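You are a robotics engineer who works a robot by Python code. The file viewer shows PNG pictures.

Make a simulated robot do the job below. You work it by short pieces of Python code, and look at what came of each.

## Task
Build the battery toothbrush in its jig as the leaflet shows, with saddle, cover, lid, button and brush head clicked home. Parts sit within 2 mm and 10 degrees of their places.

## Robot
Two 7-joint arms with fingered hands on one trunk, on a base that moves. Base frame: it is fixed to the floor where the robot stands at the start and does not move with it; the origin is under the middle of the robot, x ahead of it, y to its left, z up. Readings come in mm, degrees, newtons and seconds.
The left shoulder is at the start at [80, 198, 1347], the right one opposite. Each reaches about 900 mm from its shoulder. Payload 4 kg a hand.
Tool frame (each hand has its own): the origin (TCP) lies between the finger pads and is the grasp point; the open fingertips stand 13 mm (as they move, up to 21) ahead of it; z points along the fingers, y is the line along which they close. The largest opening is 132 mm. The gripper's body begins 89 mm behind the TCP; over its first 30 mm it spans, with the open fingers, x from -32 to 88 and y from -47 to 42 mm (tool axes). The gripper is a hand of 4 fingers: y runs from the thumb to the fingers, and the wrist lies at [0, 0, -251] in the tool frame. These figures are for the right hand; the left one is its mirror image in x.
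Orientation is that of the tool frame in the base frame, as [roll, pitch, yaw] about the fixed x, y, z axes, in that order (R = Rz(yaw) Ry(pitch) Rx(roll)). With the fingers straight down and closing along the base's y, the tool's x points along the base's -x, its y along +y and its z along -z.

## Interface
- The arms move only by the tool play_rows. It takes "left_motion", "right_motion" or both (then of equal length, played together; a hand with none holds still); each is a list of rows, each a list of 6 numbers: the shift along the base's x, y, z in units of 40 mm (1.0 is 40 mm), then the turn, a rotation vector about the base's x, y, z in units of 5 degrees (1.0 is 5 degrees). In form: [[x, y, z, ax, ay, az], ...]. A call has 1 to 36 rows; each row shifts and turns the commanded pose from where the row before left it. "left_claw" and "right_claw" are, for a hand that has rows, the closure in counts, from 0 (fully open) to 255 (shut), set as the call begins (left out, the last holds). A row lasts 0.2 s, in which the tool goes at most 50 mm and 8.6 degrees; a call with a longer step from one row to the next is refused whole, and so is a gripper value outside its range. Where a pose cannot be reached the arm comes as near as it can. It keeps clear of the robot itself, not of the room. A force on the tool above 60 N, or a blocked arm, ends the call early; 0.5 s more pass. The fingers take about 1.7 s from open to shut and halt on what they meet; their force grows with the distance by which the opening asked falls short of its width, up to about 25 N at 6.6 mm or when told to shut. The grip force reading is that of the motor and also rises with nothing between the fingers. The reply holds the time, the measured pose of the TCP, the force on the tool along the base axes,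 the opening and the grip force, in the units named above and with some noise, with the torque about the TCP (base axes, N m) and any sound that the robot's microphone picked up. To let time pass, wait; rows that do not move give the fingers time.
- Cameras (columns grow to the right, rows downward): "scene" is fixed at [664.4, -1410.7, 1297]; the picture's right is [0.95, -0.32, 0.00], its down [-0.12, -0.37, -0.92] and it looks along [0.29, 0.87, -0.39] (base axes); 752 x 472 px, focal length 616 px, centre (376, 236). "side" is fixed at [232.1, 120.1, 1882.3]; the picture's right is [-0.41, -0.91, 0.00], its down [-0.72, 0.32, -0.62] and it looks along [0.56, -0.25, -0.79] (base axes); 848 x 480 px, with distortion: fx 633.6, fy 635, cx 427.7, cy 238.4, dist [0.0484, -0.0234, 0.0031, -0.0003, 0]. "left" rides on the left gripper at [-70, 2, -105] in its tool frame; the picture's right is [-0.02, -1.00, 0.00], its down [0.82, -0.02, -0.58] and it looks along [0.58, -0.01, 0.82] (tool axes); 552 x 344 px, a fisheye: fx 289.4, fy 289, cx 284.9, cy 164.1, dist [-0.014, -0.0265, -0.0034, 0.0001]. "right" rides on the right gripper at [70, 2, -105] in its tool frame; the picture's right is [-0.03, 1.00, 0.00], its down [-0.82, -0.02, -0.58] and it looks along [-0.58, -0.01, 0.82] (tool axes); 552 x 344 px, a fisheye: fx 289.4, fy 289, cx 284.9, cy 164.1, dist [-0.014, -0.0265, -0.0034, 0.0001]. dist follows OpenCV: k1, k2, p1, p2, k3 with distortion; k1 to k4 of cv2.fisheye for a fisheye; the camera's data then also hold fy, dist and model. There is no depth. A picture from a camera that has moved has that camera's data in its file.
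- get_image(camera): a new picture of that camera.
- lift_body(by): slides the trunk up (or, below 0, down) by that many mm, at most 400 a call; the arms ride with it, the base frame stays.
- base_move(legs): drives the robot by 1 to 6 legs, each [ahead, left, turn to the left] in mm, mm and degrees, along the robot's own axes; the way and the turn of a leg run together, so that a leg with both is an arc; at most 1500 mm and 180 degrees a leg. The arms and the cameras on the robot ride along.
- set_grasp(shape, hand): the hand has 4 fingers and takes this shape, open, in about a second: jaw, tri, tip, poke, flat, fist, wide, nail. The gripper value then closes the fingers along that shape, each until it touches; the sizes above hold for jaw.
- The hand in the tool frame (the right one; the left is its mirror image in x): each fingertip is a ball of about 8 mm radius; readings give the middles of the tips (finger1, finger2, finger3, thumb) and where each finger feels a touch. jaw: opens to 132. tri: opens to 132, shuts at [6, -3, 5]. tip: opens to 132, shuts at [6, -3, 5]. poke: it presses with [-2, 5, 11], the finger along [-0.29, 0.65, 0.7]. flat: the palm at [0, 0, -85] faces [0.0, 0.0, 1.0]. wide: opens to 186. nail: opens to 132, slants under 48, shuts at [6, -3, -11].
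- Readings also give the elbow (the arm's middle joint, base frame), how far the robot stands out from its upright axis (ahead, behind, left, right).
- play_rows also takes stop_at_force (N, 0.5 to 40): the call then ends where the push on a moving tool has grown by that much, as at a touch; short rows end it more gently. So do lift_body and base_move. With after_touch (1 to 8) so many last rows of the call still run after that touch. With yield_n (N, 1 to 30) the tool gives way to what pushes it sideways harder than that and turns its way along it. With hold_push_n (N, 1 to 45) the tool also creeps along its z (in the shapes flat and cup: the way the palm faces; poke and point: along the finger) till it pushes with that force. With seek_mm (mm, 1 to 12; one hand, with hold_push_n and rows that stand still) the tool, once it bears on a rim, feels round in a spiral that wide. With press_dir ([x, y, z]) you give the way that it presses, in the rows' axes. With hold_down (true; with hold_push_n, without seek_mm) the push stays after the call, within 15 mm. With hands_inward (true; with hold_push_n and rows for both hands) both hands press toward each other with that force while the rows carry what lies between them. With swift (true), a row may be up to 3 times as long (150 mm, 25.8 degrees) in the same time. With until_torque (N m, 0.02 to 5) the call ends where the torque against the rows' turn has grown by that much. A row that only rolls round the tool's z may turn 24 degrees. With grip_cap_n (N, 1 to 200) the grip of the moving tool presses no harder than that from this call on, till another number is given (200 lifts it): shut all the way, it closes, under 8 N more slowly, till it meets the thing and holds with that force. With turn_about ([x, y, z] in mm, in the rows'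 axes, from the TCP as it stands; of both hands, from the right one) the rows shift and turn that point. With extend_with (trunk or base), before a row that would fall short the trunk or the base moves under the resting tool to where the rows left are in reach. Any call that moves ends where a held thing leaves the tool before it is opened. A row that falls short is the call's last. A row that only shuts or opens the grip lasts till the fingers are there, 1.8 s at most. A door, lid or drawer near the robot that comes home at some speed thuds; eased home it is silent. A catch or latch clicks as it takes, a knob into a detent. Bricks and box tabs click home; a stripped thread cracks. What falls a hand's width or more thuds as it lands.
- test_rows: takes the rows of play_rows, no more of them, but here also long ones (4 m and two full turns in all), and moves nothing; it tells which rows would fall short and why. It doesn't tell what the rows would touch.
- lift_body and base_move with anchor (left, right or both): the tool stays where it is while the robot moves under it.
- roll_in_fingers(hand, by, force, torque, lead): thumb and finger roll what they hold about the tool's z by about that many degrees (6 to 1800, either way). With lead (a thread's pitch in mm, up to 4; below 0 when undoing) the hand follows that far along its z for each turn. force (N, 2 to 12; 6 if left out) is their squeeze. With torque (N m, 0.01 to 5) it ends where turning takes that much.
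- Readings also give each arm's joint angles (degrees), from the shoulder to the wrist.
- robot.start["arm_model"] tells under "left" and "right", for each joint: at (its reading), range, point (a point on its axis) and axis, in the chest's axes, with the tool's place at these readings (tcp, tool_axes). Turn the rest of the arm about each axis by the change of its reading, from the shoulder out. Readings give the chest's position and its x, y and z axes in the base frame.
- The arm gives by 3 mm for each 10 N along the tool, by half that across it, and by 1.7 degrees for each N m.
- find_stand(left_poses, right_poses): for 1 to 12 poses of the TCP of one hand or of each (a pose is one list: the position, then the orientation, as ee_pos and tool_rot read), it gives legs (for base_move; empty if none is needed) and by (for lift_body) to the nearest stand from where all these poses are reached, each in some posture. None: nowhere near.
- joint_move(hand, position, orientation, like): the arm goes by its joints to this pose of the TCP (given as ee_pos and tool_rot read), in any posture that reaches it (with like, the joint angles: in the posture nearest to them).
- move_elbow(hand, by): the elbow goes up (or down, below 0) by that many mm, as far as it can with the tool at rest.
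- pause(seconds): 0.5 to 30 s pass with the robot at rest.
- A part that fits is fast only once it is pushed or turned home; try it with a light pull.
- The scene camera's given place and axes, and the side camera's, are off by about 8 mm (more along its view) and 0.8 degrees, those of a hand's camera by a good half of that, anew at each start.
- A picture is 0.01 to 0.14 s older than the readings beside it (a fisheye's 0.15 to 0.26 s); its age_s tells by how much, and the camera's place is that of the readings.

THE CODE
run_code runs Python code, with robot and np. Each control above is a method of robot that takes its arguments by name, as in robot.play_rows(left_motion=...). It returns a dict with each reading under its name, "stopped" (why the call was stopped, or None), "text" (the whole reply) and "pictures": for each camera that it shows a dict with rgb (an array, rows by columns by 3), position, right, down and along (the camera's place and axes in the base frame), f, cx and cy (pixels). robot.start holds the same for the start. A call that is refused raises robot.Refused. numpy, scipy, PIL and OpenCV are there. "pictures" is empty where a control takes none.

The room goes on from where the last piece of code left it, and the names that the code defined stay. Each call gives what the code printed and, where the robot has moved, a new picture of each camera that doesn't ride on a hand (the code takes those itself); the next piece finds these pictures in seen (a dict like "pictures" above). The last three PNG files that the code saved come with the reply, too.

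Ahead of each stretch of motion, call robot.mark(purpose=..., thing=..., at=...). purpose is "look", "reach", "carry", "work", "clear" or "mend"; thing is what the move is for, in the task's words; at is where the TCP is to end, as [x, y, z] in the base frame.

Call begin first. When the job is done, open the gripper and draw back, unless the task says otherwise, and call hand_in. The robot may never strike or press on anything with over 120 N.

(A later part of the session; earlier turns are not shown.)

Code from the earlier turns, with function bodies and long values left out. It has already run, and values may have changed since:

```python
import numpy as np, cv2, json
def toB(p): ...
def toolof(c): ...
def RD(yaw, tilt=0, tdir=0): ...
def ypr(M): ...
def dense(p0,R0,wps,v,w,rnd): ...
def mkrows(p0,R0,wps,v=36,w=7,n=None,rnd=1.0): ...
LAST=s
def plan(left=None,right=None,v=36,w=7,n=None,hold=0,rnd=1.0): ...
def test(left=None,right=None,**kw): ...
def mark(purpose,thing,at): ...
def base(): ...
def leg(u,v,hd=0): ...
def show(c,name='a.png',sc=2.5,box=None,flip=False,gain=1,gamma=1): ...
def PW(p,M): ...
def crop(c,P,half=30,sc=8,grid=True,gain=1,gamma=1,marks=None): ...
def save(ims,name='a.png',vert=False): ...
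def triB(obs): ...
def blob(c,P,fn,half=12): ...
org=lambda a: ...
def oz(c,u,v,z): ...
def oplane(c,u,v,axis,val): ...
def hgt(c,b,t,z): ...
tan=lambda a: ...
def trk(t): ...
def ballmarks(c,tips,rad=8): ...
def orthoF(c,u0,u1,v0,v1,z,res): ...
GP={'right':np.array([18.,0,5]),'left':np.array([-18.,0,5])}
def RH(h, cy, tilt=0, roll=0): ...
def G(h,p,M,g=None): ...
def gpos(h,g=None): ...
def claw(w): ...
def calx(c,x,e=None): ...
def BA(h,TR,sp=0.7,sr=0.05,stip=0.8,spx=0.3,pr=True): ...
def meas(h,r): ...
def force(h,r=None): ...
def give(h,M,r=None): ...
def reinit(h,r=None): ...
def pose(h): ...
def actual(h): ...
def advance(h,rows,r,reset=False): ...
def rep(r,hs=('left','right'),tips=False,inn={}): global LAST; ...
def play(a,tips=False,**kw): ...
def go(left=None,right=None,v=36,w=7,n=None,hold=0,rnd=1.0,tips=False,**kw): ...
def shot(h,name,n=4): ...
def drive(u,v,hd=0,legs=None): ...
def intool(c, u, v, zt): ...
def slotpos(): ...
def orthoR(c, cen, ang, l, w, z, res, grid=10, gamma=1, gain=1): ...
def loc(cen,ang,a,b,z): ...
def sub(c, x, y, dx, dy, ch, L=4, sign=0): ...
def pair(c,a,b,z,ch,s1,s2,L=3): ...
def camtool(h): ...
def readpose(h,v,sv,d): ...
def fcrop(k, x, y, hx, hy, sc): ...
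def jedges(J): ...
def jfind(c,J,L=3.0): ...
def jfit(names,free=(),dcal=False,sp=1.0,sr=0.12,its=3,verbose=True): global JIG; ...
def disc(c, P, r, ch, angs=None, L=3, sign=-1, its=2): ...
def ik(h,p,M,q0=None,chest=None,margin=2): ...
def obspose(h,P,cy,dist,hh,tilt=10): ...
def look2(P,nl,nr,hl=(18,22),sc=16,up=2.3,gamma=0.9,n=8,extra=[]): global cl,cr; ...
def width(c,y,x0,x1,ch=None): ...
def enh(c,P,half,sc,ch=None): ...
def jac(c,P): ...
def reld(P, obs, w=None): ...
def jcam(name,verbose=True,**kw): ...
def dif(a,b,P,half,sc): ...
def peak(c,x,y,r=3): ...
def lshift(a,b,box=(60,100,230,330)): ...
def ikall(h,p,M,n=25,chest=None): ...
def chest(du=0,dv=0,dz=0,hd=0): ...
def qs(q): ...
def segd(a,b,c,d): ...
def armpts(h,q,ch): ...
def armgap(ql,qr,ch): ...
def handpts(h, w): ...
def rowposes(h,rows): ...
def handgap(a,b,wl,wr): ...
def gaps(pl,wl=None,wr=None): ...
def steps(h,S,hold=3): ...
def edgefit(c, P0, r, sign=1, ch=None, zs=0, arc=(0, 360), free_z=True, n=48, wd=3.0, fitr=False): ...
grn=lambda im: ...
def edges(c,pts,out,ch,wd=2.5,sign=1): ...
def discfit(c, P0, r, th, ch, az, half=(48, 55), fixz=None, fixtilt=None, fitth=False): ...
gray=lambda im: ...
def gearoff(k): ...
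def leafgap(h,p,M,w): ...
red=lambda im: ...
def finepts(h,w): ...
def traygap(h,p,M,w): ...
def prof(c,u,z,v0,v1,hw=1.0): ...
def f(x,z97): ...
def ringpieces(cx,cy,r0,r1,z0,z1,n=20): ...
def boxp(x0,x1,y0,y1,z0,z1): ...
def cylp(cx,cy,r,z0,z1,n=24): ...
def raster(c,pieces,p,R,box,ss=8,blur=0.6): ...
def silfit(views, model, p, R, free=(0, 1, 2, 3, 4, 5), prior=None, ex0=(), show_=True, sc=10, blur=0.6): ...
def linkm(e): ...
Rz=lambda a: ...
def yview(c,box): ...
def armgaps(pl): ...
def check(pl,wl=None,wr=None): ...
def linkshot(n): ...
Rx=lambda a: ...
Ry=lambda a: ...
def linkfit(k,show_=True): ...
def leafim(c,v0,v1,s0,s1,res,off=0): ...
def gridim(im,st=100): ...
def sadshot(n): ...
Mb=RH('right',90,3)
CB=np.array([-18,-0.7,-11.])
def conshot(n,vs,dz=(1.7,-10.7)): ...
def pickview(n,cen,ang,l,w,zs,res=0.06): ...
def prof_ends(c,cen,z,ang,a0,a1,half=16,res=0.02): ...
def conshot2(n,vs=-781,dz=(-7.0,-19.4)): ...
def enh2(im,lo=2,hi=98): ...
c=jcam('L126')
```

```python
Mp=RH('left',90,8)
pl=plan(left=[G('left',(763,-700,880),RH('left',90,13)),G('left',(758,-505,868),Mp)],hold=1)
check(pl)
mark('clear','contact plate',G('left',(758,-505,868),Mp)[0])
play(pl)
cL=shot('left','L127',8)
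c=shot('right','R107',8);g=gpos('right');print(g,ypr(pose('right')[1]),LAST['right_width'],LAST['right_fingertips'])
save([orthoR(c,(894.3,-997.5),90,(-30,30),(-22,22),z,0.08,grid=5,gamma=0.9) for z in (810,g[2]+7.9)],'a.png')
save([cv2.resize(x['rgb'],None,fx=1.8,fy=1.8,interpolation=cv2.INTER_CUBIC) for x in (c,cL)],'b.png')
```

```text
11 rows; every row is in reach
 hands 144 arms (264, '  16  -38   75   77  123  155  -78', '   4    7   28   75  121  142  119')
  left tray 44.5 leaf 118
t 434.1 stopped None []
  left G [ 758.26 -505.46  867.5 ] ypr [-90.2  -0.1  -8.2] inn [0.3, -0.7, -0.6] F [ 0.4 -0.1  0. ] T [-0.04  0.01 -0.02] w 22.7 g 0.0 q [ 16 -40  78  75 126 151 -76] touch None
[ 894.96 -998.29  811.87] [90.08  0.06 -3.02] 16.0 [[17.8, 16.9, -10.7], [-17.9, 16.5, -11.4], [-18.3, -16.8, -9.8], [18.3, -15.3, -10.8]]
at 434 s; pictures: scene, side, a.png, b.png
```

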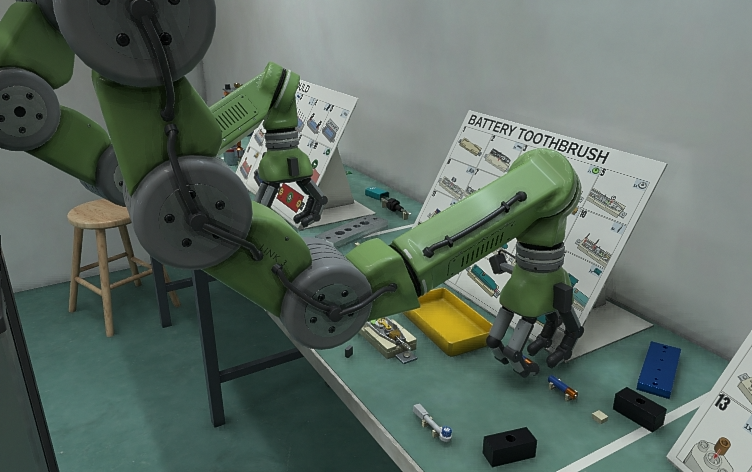

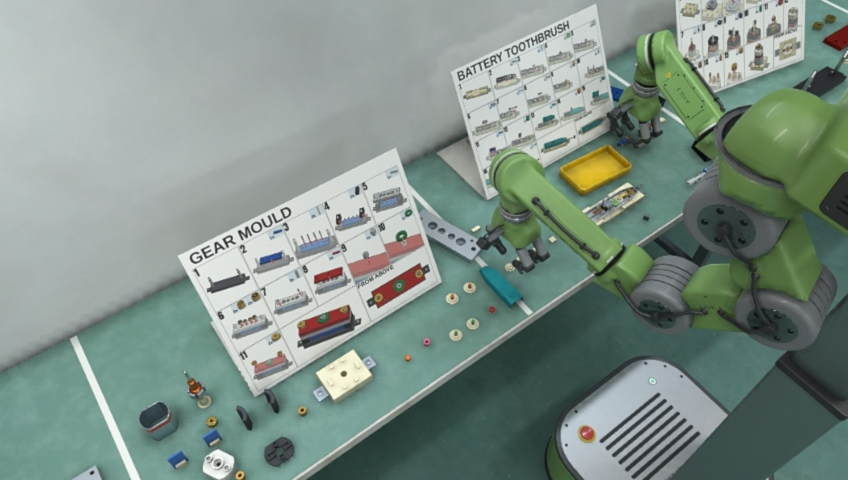

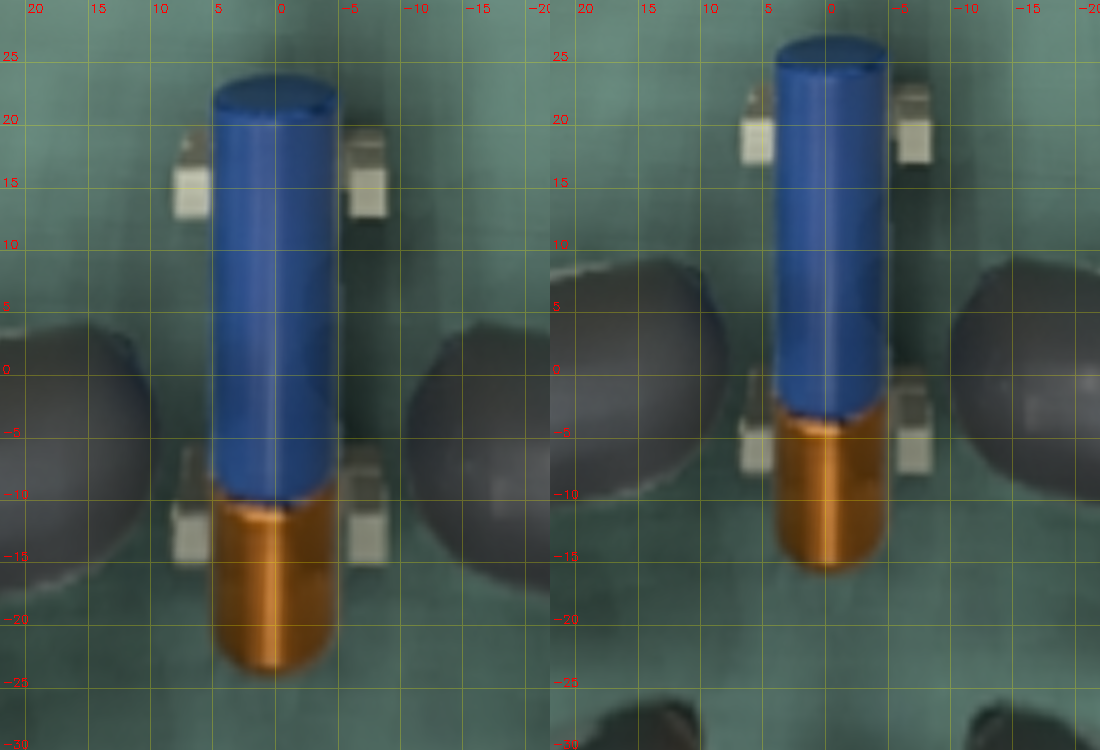

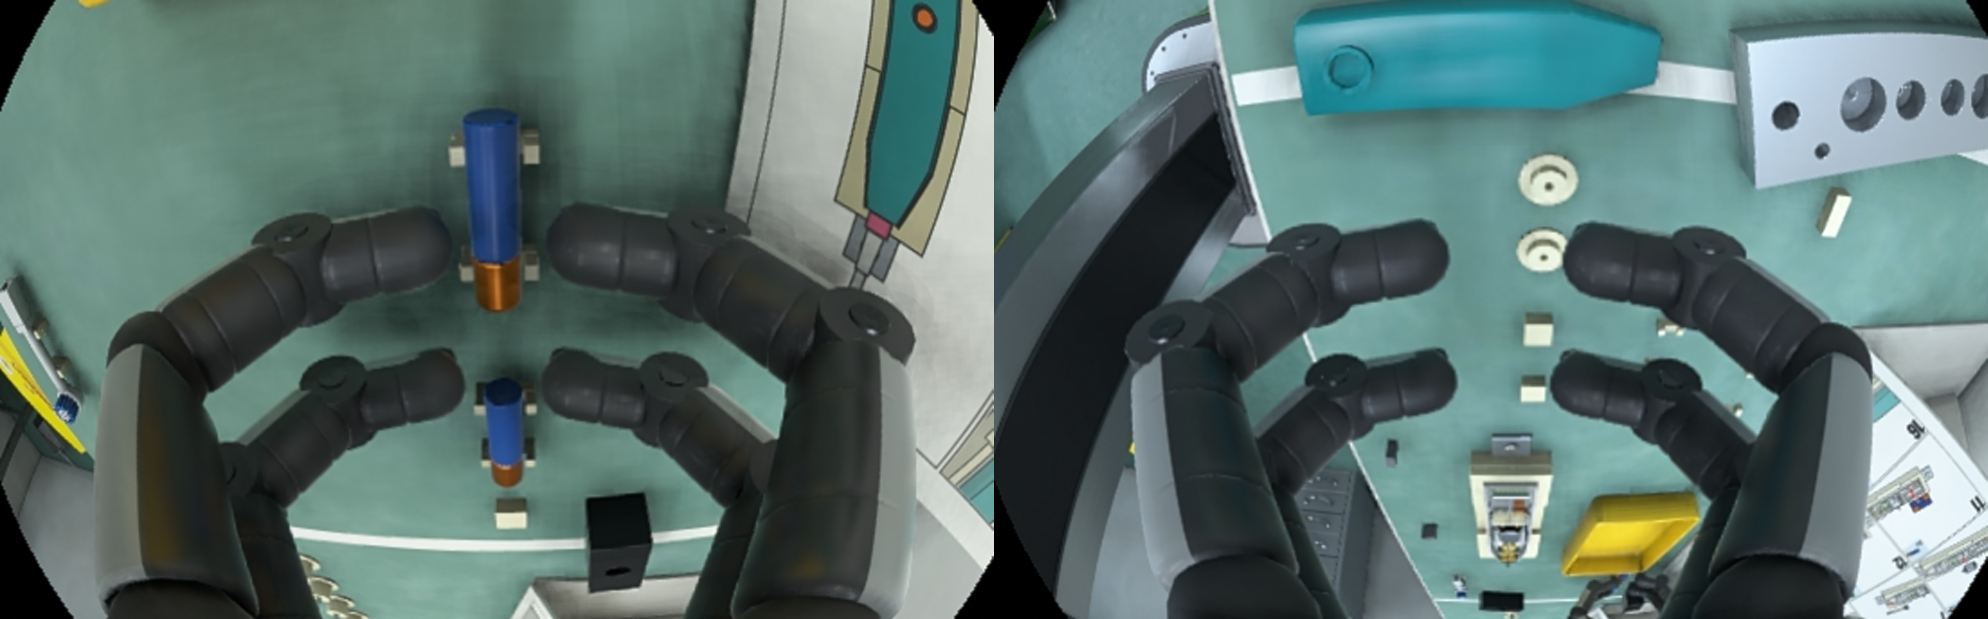

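```python
mark('reach','battery',G('right',(893.9,-997.5,808.9),Mb)[0])
go(right=[G('right',(893.9,-997.5,808.9),Mb)],v=1.5,hold=2)
c=shot('right','R108',8);g=gpos('right');print(g)
save([orthoR(c,(894.3,-997.5),90,(-30,30),(-22,22),z,0.08,grid=5,gamma=0.9) for z in (810,g[2]+7.9)],'a.png')
```

```text
t 435.4 stopped None []
  right G [ 894.03 -997.6   809.04] ypr [90.1  0.1 -3. ] inn [0.5, -0.4, 0.5] F [-0.1 -0.1 -0.1] T [-0.01 -0.01 -0.01] w 16.0 g 0.1 q [  4   7  25  78 122 142 119] touch None
[ 894.03 -997.6   809.04]
at 435 s; pictures: scene, side, a.png
```

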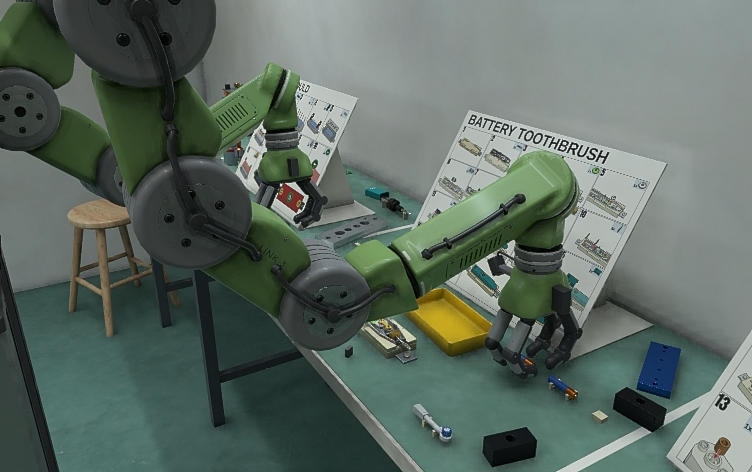

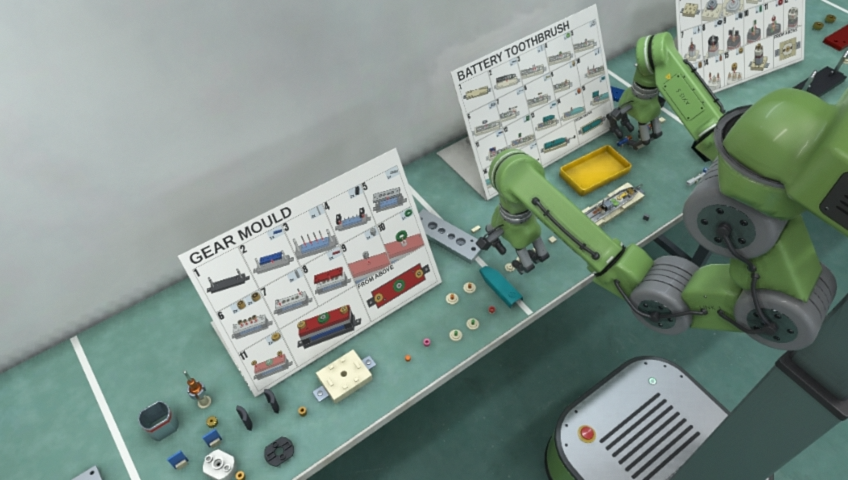

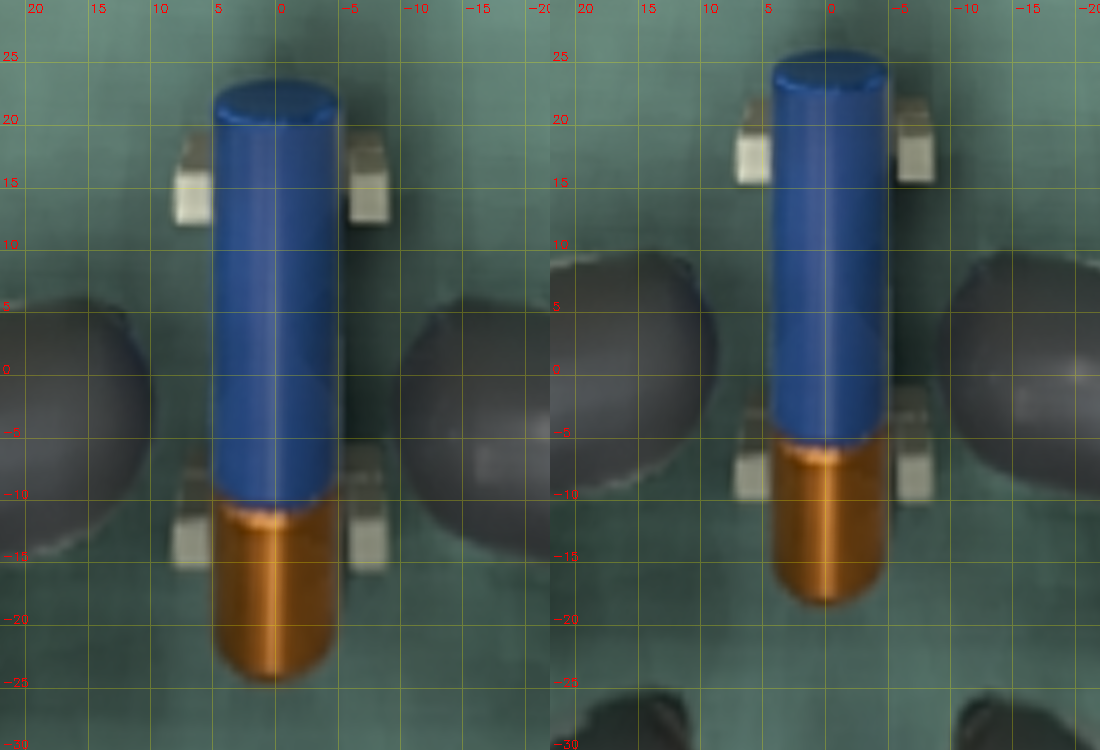

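```python
play(steps('right',[[0,0,-0.3]],4),right_claw=255,grip_cap_n=8,tips=True)
mark('carry','battery',(758.3,-738,826))
play(steps('right',[[0,0,2],[0,0,3],[0,0,5]],2),tips=True)
c=shot('right','R109',8);g=gpos('right');print(g)
save([orthoR(c,g[:2],90,(-30,30),(-22,22),z,0.08,grid=5,gamma=0.9) for z in (g[2]+1,g[2]+7.9)],'a.png')
```

```text
t 437.0 stopped None []
  right G [ 894.03 -997.6   808.74] ypr [90.1  0.1 -3. ] inn [0.5, -0.4, 0.7] F [1.1 0.4 0.8] T [ 0.05 -0.   -0.02] w 1.9 g 8.5 q [  4   7  25  78 122 142 119] touch [[17.4, 5.7, -3.7], None, None, [19.8, -4.7, -4.0]]
   tips [[18.2, 10.7, -10.9], [-17.7, 5.7, -12.4], [-17.8, -6.2, -11.5], [18.1, -10.4, -11.4]]
t 438.1 stopped None []
  right G [ 893.84 -997.76  818.57] ypr [90.1  0.1 -3. ] inn [-0.7, -0.7, -0.7] F [-0.7  0.2  0.4] T [-0.   -0.01 -0.01] w 0.5 g 8.6 q [  4   7  27  78 119 145 117] touch [[17.8, 4.7, -3.9], None, None, [18.9, -5.2, -2.9]]
   tips [[18.2, 10.7, -10.9], [-17.7, 5.7, -12.4], [-18.5, -4.6, -11.3], [18.8, -10.2, -9.8]]
[ 893.84 -997.76  818.57]
at 438 s; pictures: scene, side, a.png
```

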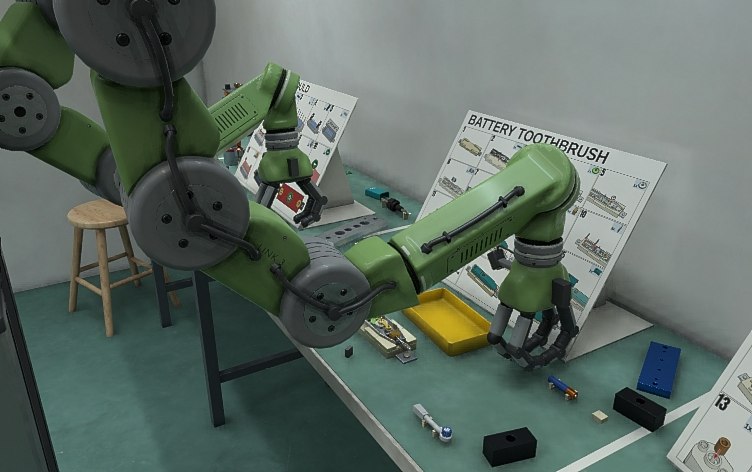

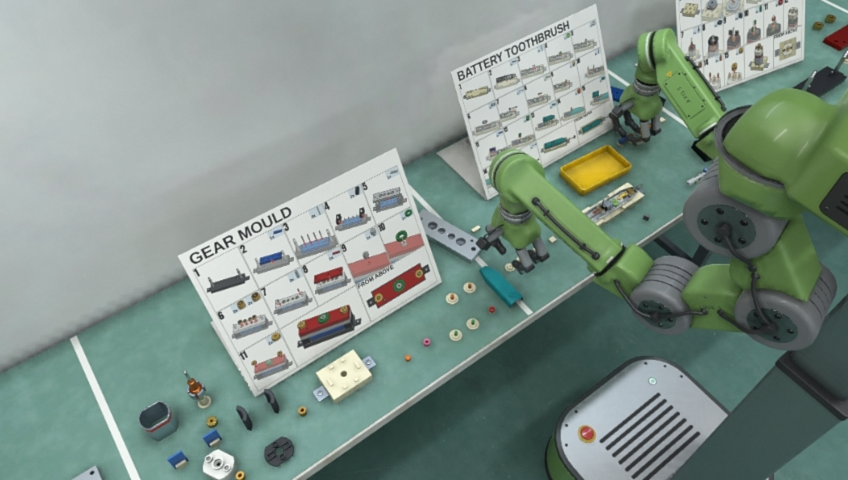

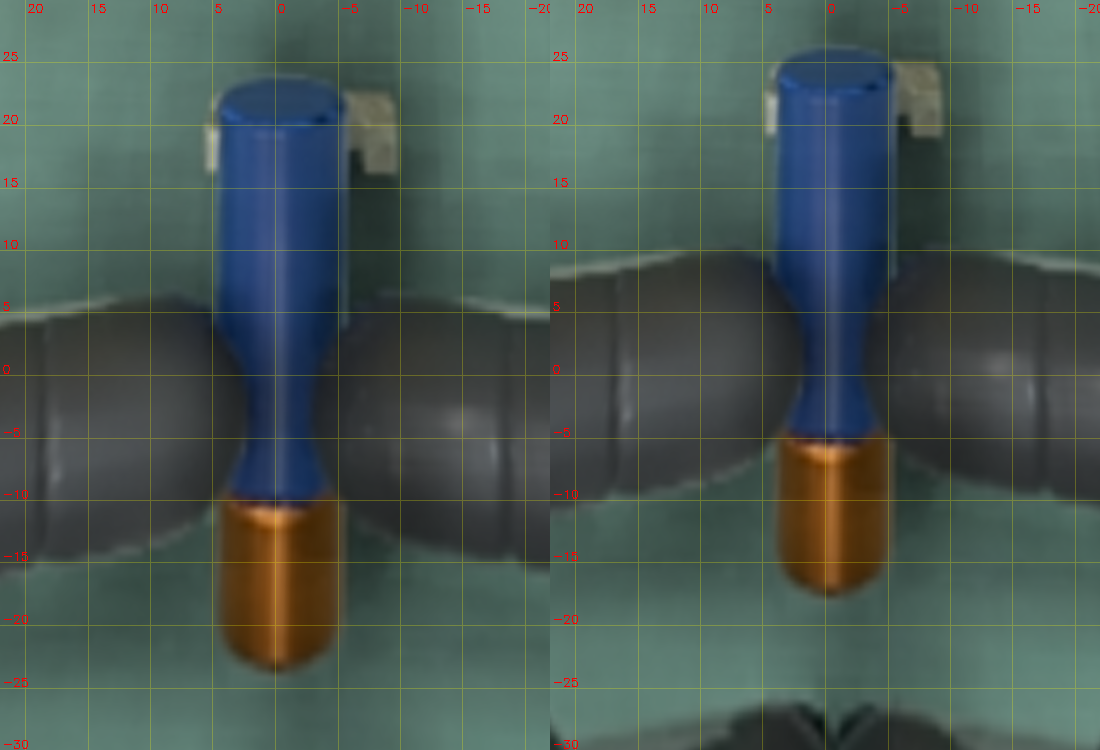

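```python
Mb2=RH('right',270,3)
tg=G('right',(758.8,-756.3,838),Mb2)
pl=plan(right=[G('right',(885,-985,850),RH('right',100,3)),G('right',(845,-920,872),RH('right',150,3)),G('right',(795,-835,875),RH('right',210,3)),(tg[0]+[0,-3,16],RH('right',266,3)),tg],w=8,hold=3)
check(pl)
```

```text
28 rows; every row is in reach
 hands 151 arms (251, '  16  -40   78   74  126  151  -76', ' -35  -23   66   66  131  136  -15')
  right tray 29.3 leaf 20
at 438 s; pictures: scene, side
```

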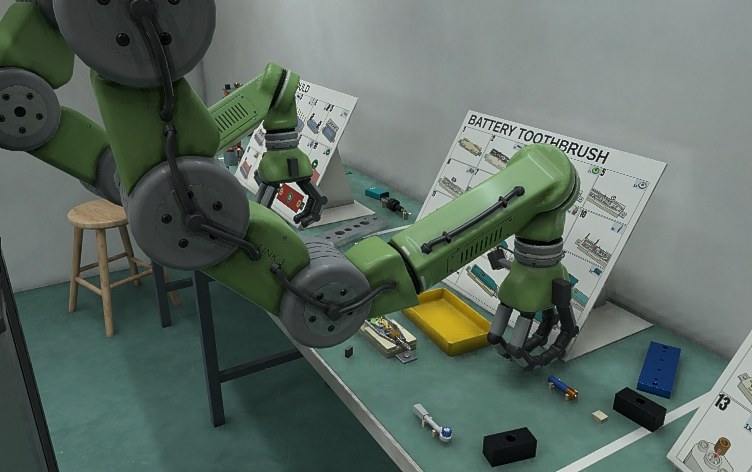

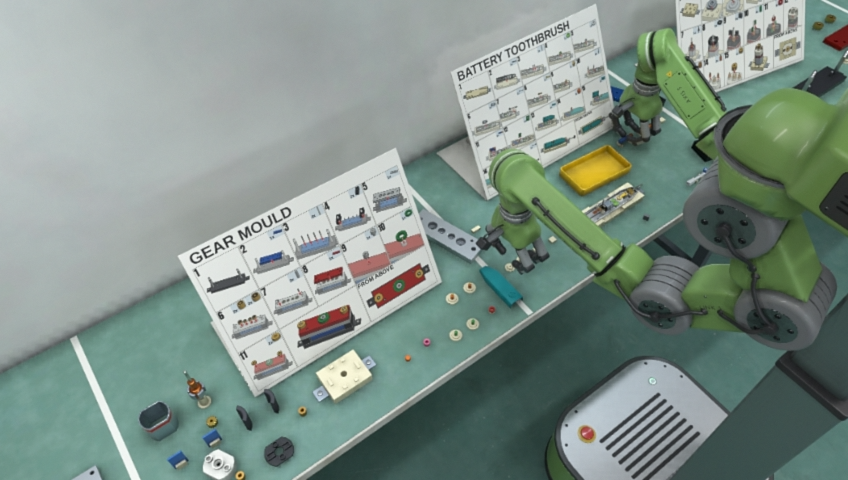

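```python
play(pl,tips=True)
def batshot(n,dz=0.2):
    shot('right',n,8);c=jcam(n);p,M=c['tool'];g=p+M@GP['right'];print(g,ypr(M),toB(c['position']))
    save([orthoR(c,(764.6,-756.15),90,(-32,32),(-19,19),z,0.08,grid=5,gamma=0.8) for z in (g[2]+dz,827.4,822)],'a.png')
    save([cv2.resize(c['rgb'],None,fx=2.6,fy=2.6,interpolation=cv2.INTER_CUBIC)],'b.png');return c
c=batshot('R110')
```

```text
t 443.8 stopped None []
  right G [ 760.06 -756.09  838.81] ypr [-89.9  -0.2   3.3] inn [1.4, 0.2, 1.0] F [0.2 0.2 0. ] T [-0.02  0.    0.01] w 0.5 g 7.8 q [-35 -22  63  68 130 138 -17] touch [[17.7, 4.8, -3.6], None, None, [19.1, -4.9, -2.7]]
   tips [[18.2, 10.7, -10.9], [-17.7, 5.7, -12.4], [-18.5, -4.6, -11.3], [18.8, -10.2, -9.8]]
R110 n 21 rms 0.24 dp [ 0.72 -0.72 -0.24] dr [-0.    0.03 -0.15]
[ 760.87 -756.82  838.56] [-90.1   -0.22   3.27] [ 756.77 -811.17  927.96]
at 444 s; pictures: scene, side, a.png, b.png
```

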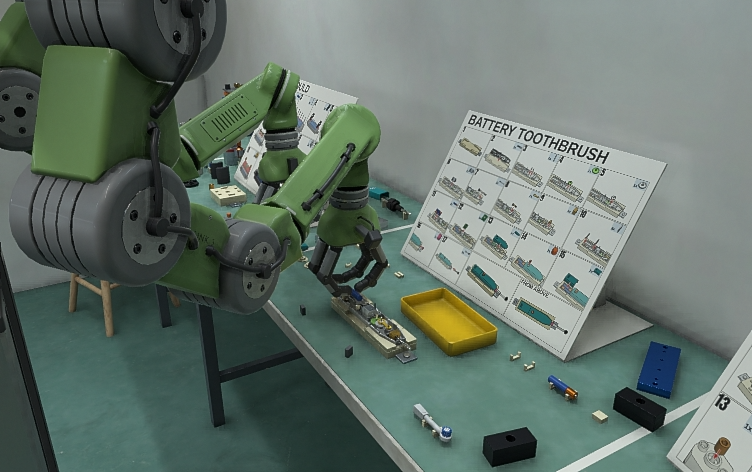

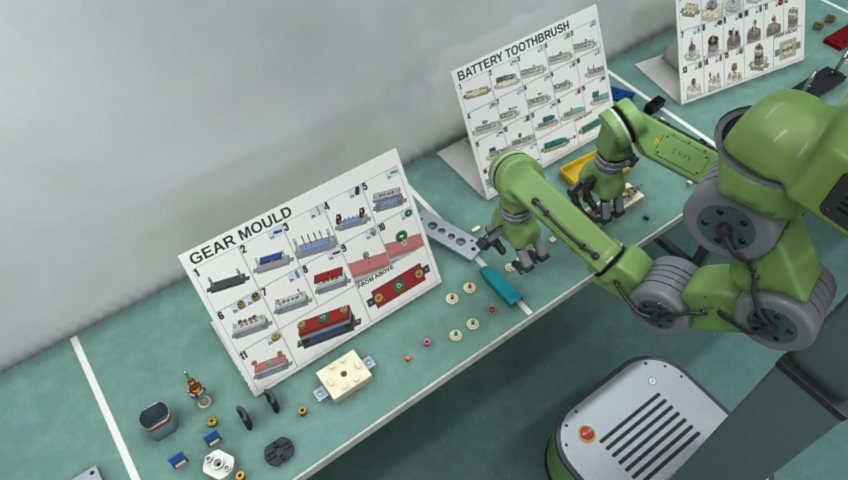

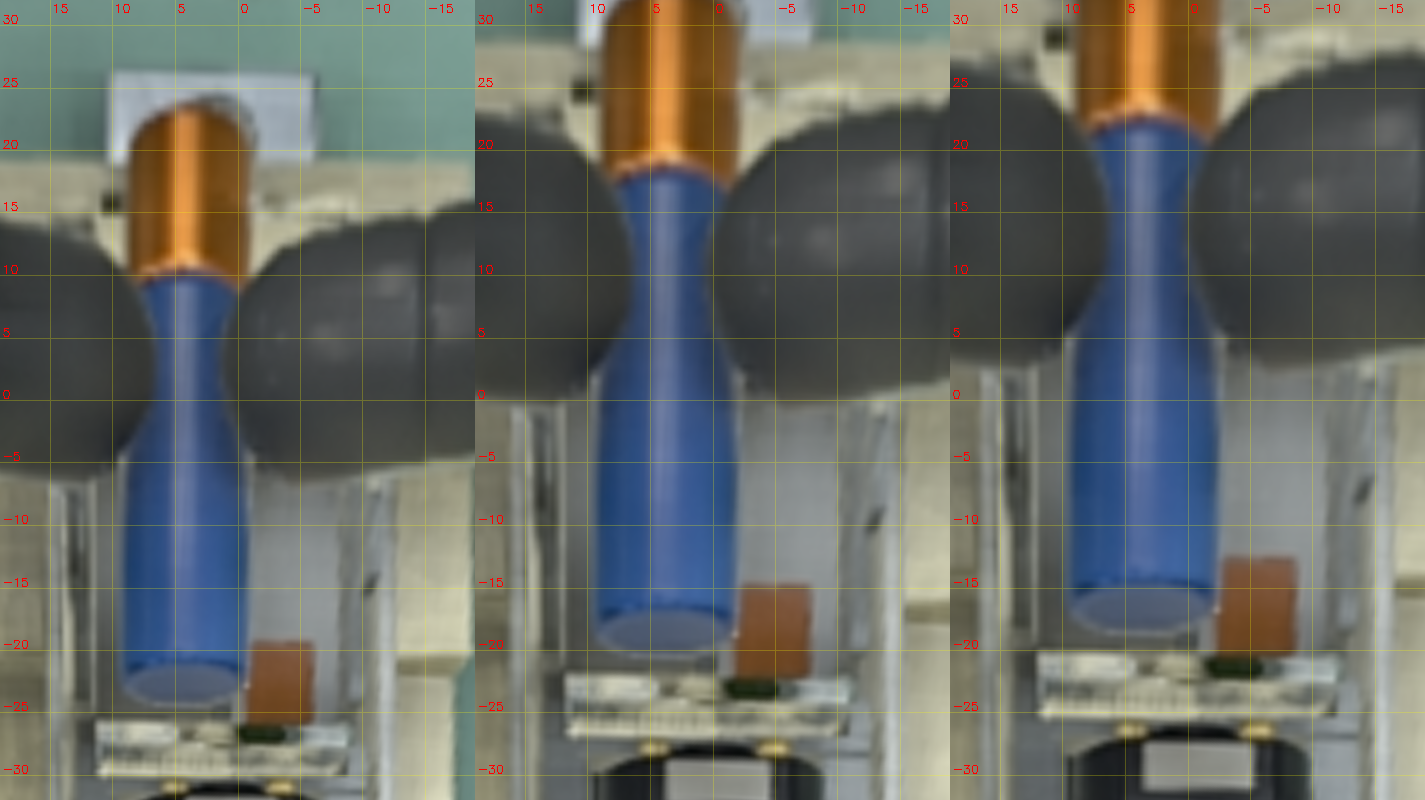

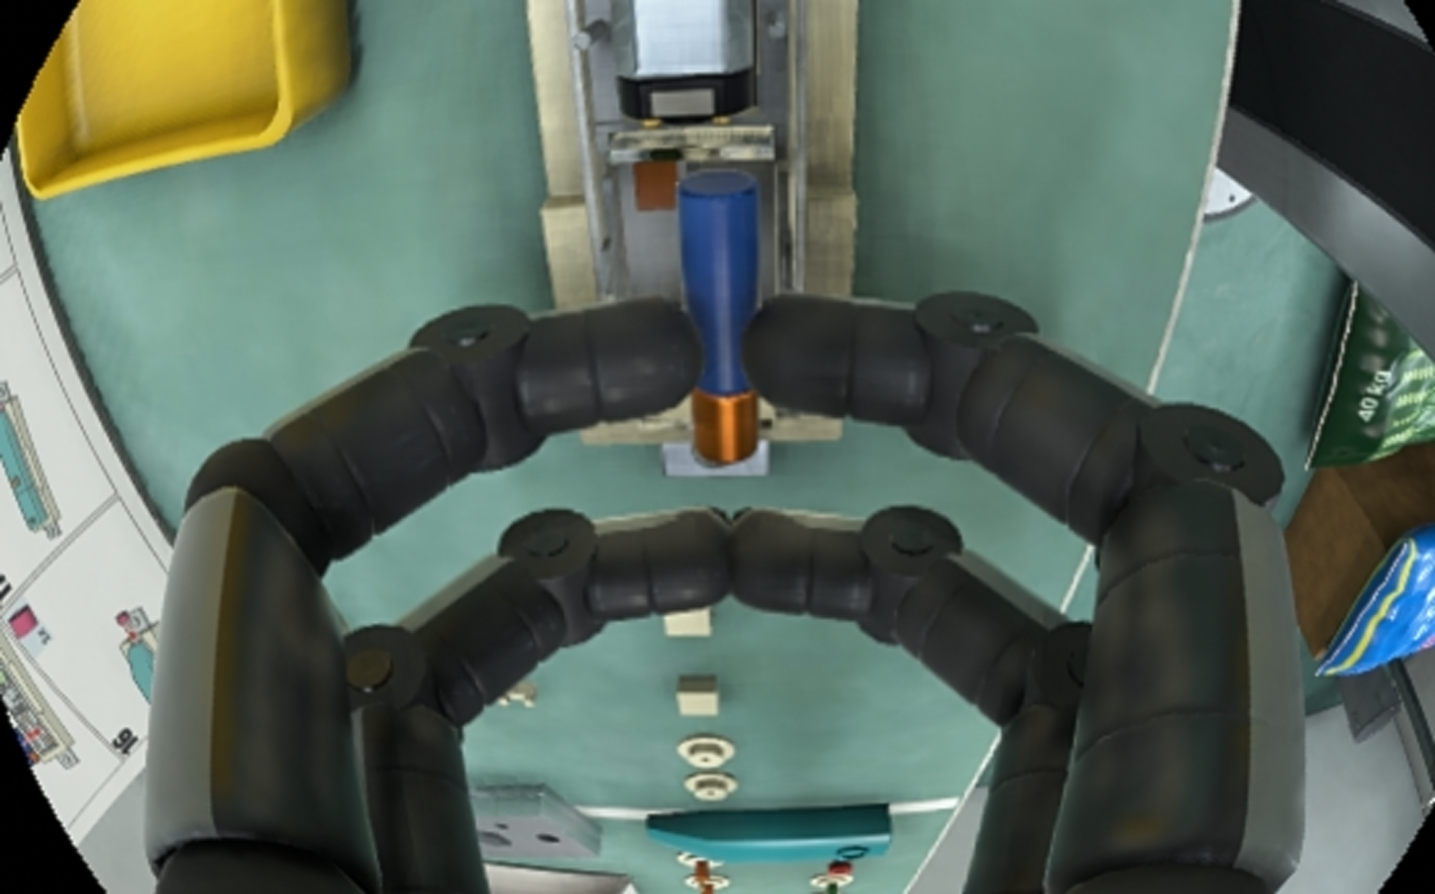

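```python
play(steps('right',[[-1.3,0.7,-1.2],[-1.2,0.6,-1.2],[0,0,-1.4],[0,0,-1.2]],3))
c=batshot('R111')
```

```text
t 445.6 stopped None []
  right G [ 757.29 -754.8   833.2 ] ypr [-89.9  -0.2   3.2] inn [-0.6, -0.0, -1.3] F [ 0.2  0.2 -0.1] T [-0.02 -0.03  0.03] w 0.5 g 8.3 q [-36 -22  64  67 132 136 -14] touch [[18.1, 5.0, -3.7], None, None, [18.2, -4.7, -3.0]]
R111 n 21 rms 0.33 dp [ 0.61 -0.35 -0.54] dr [-0.   -0.03 -0.03]
[ 757.98 -755.16  832.66] [-89.96  -0.2    3.21] [ 753.96 -809.42  922.12]
at 446 s; pictures: scene, side, a.png, b.png
```

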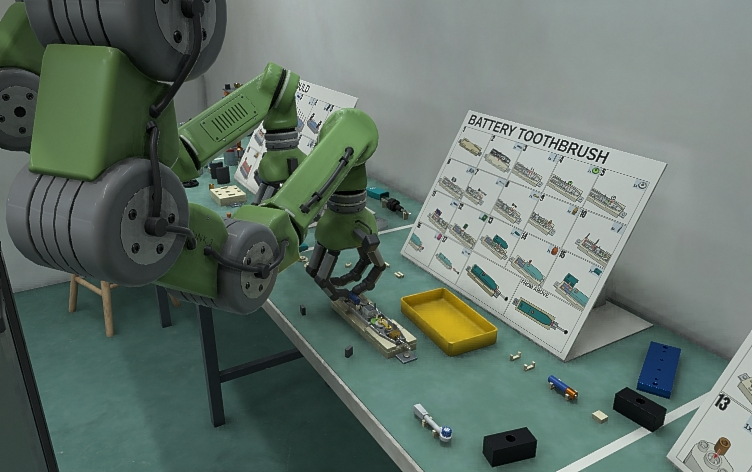

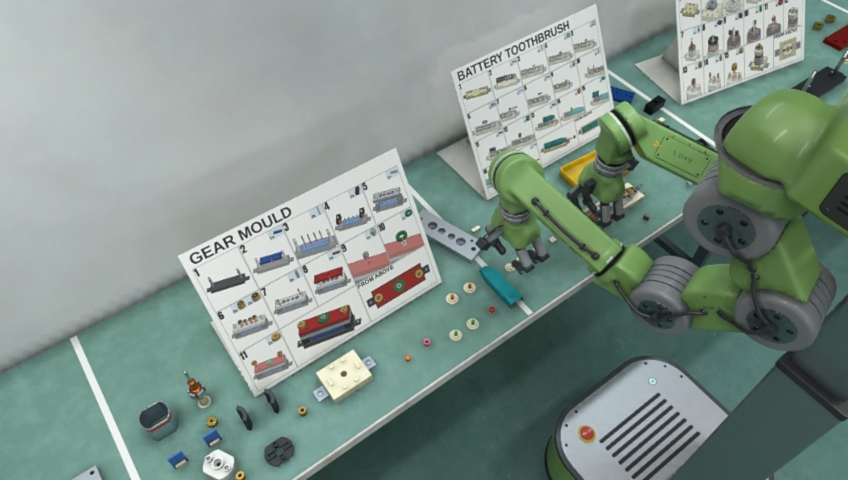

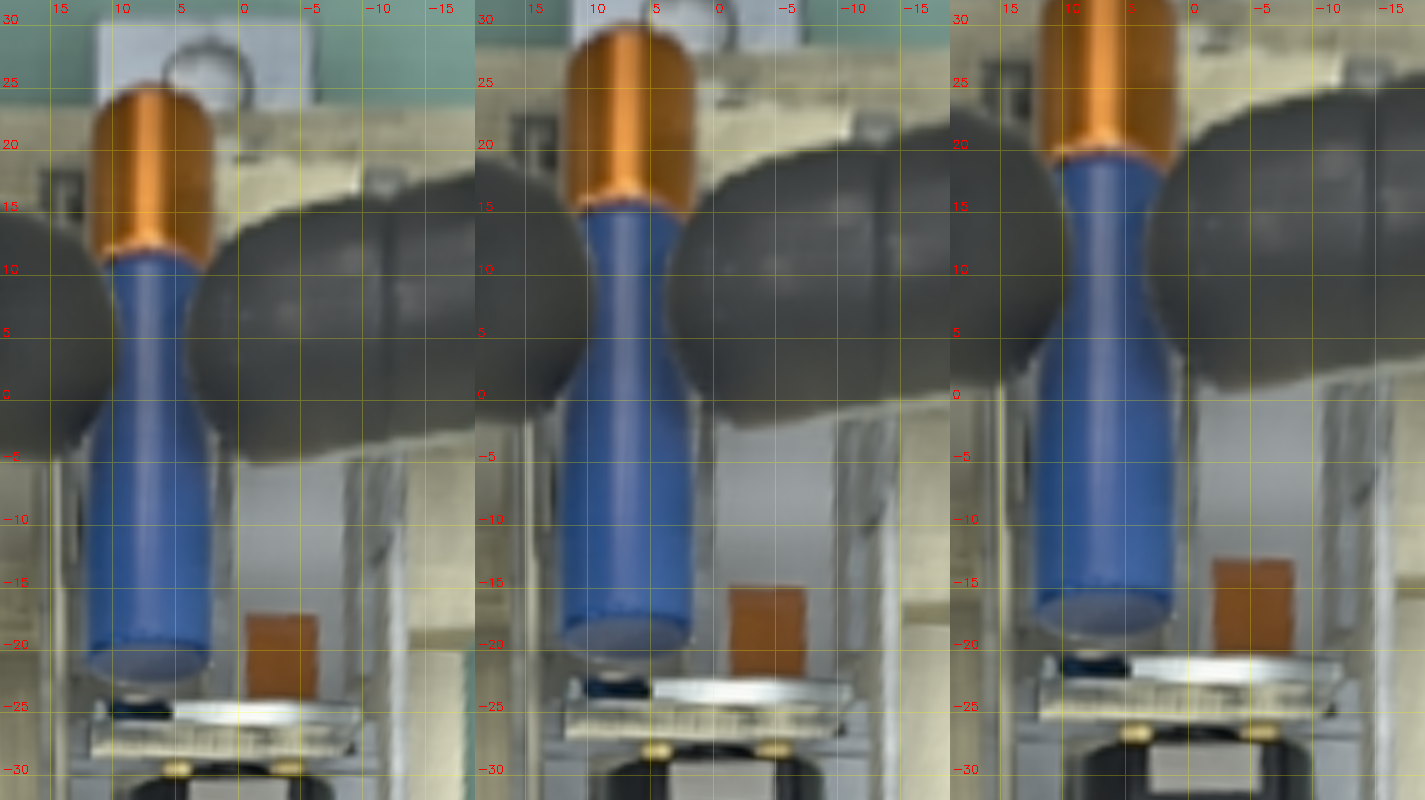

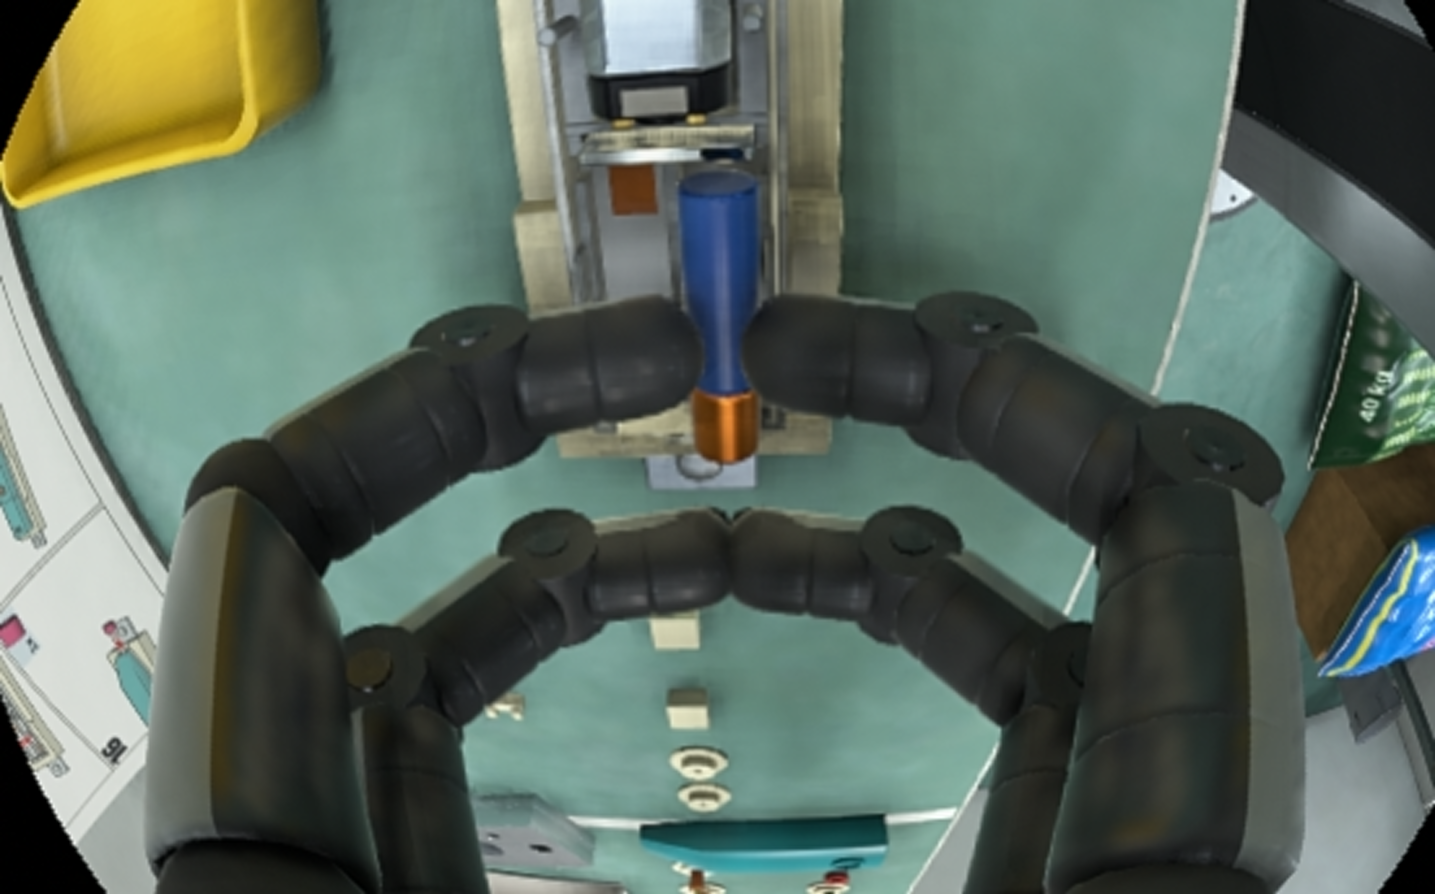

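```python
play(steps('right',[[0.1,-0.4,-0.6],[0.1,-0.3,-0.8],[0,0,-0.8],[0,0,-0.8]],3))
c=batshot('R112')
```

```text
t 447.0 stopped None []
  right G [ 757.71 -755.44  830.  ] ypr [-90.   -0.2   3.2] inn [0.7, 0.2, -0.6] F [ 0.3 -0.4 -0.4] T [ 0.01 -0.    0.05] w 0.5 g 7.7 q [-35 -23  65  66 133 134 -13] touch [[18.2, 5.1, -3.6], None, None, [19.4, -5.3, -3.3]]
R112 n 13 rms 0.22 dp [ 0.78 -0.58  0.42] dr [ 0.03 -0.02 -0.01]
[ 758.53 -755.97  830.45] [-89.97  -0.2    3.25] [ 754.51 -810.29  919.87]
at 447 s; pictures: scene, side, a.png, b.png
```

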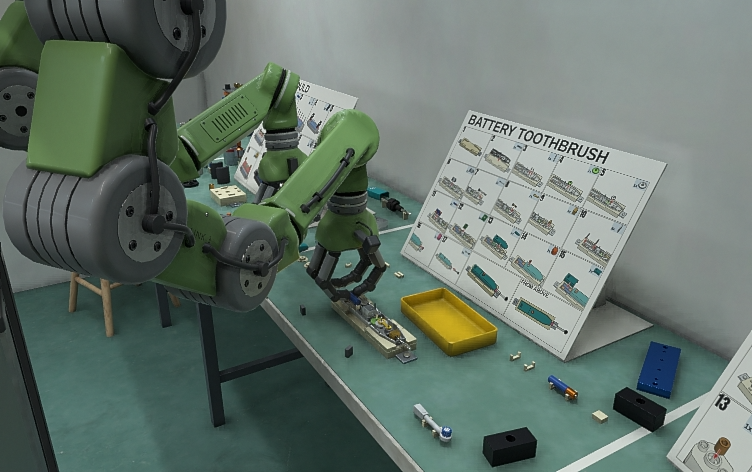

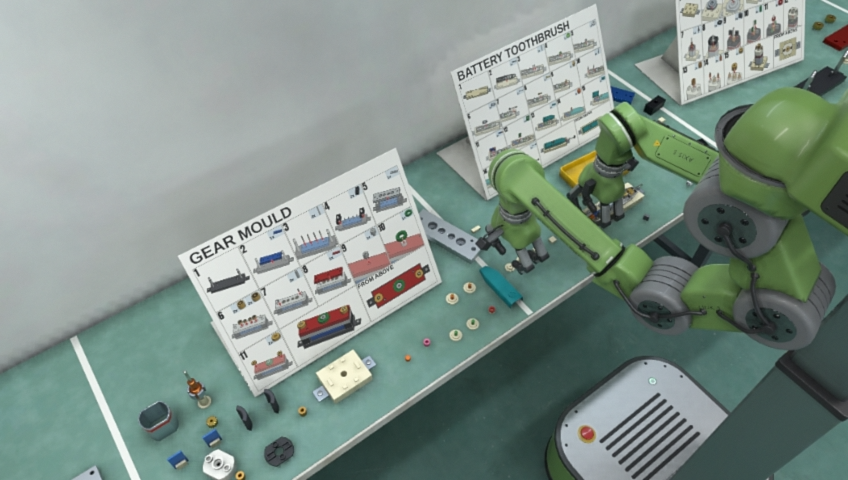

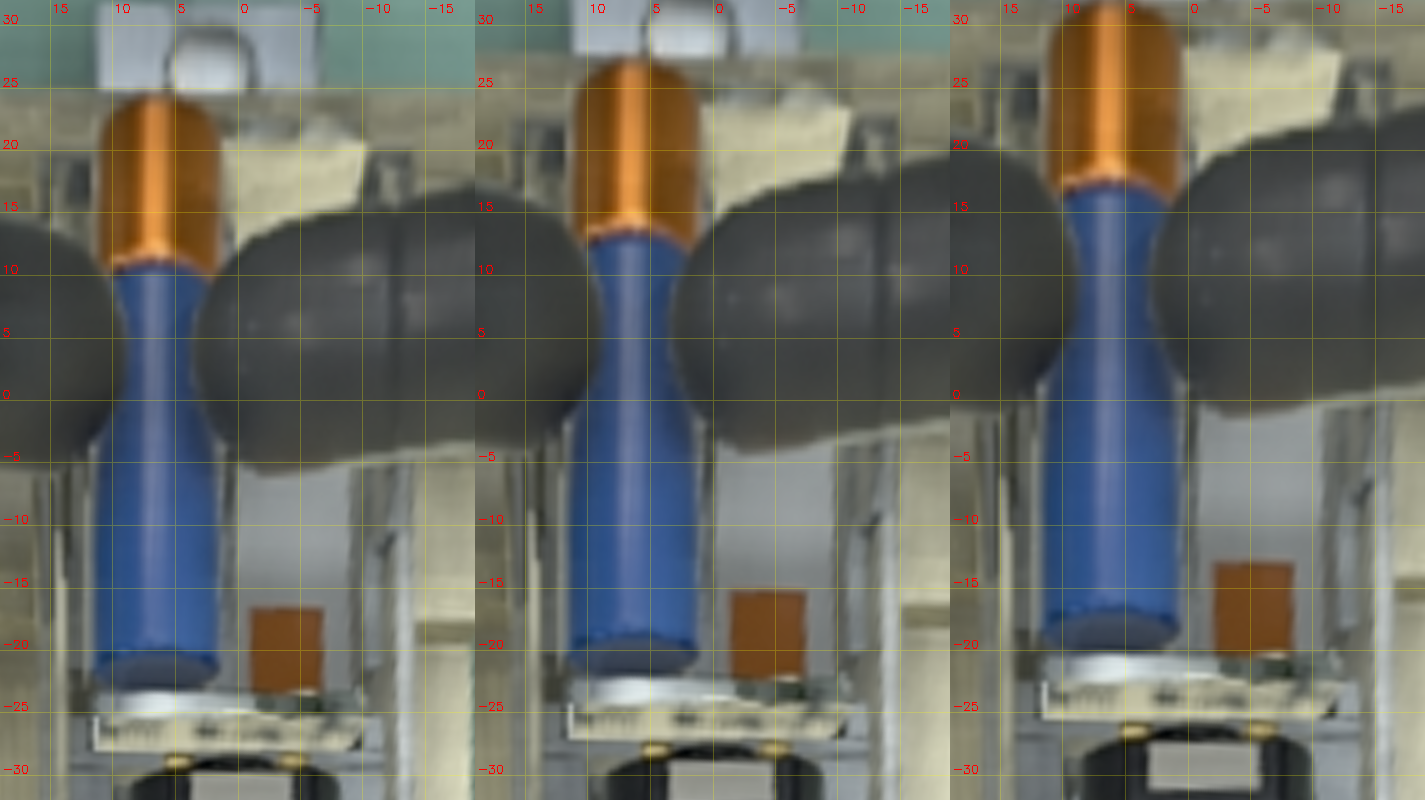

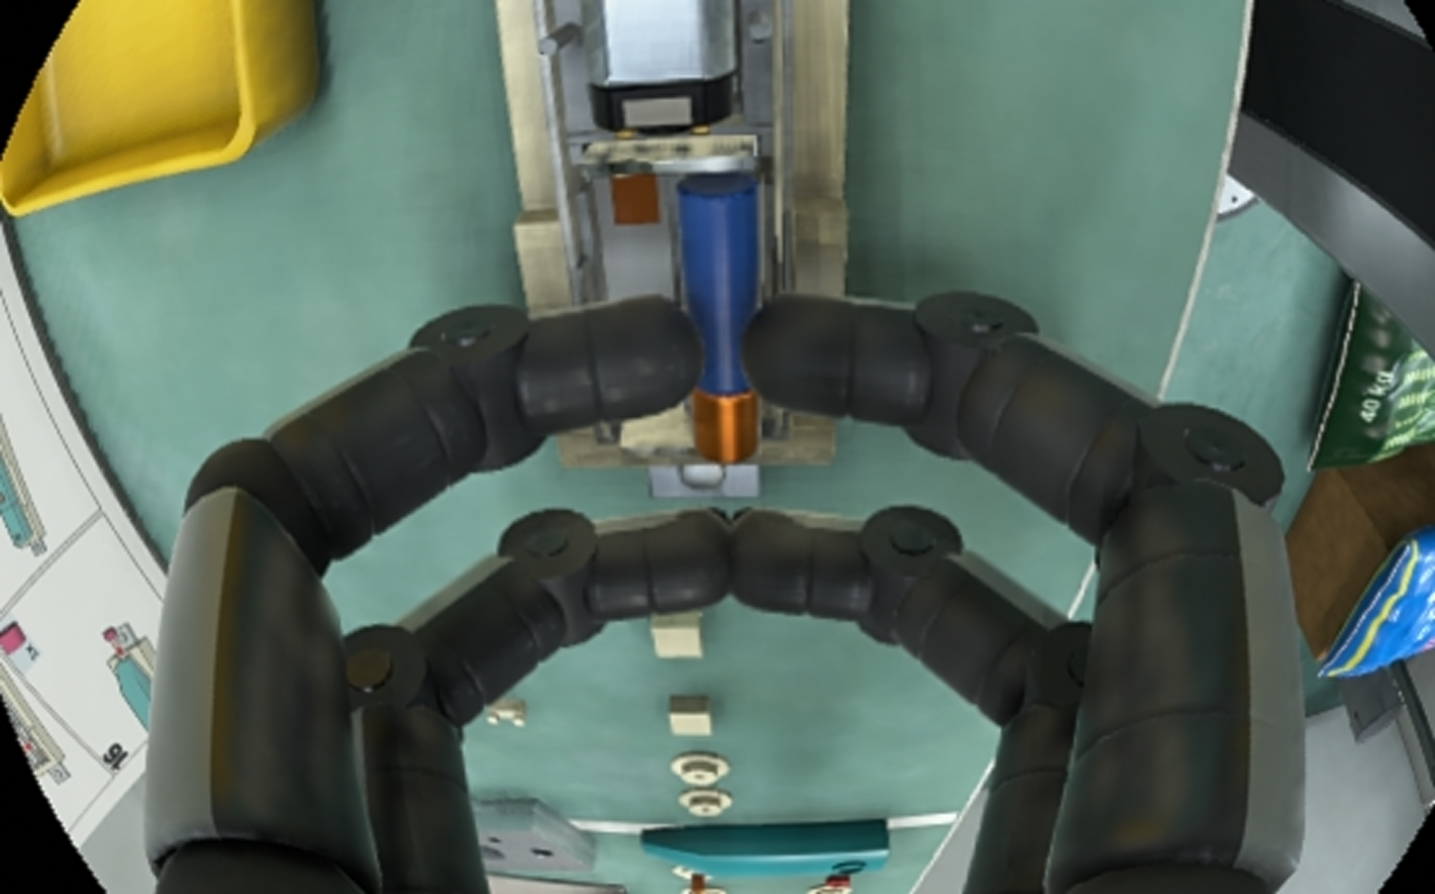

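```python
play(steps('right',[[0,0,-0.9]]*5,3),stop_at_force=2.5)
c=batshot('R113')
```

```text
t 448.8 stopped None []
  right G [ 757.34 -755.37  825.41] ypr [-90.   -0.2   3.2] inn [-1.4, 0.2, -0.4] F [ 0.4 -0.3  1.4] T [-0.02 -0.01 -0.02] w 0.8 g 8.0 q [-36 -23  64  66 134 133 -13] touch [[18.8, 5.8, -3.6], None, None, [19.1, -4.6, -3.9]]
R113 n 13 rms 0.32 dp [ 0.34  0.39 -0.3 ] dr [-0.03 -0.01 -0.05]
[ 757.74 -755.03  825.08] [-90.02  -0.2    3.19] [ 753.67 -809.26  914.56]
at 449 s; pictures: scene, side, a.png, b.png
```

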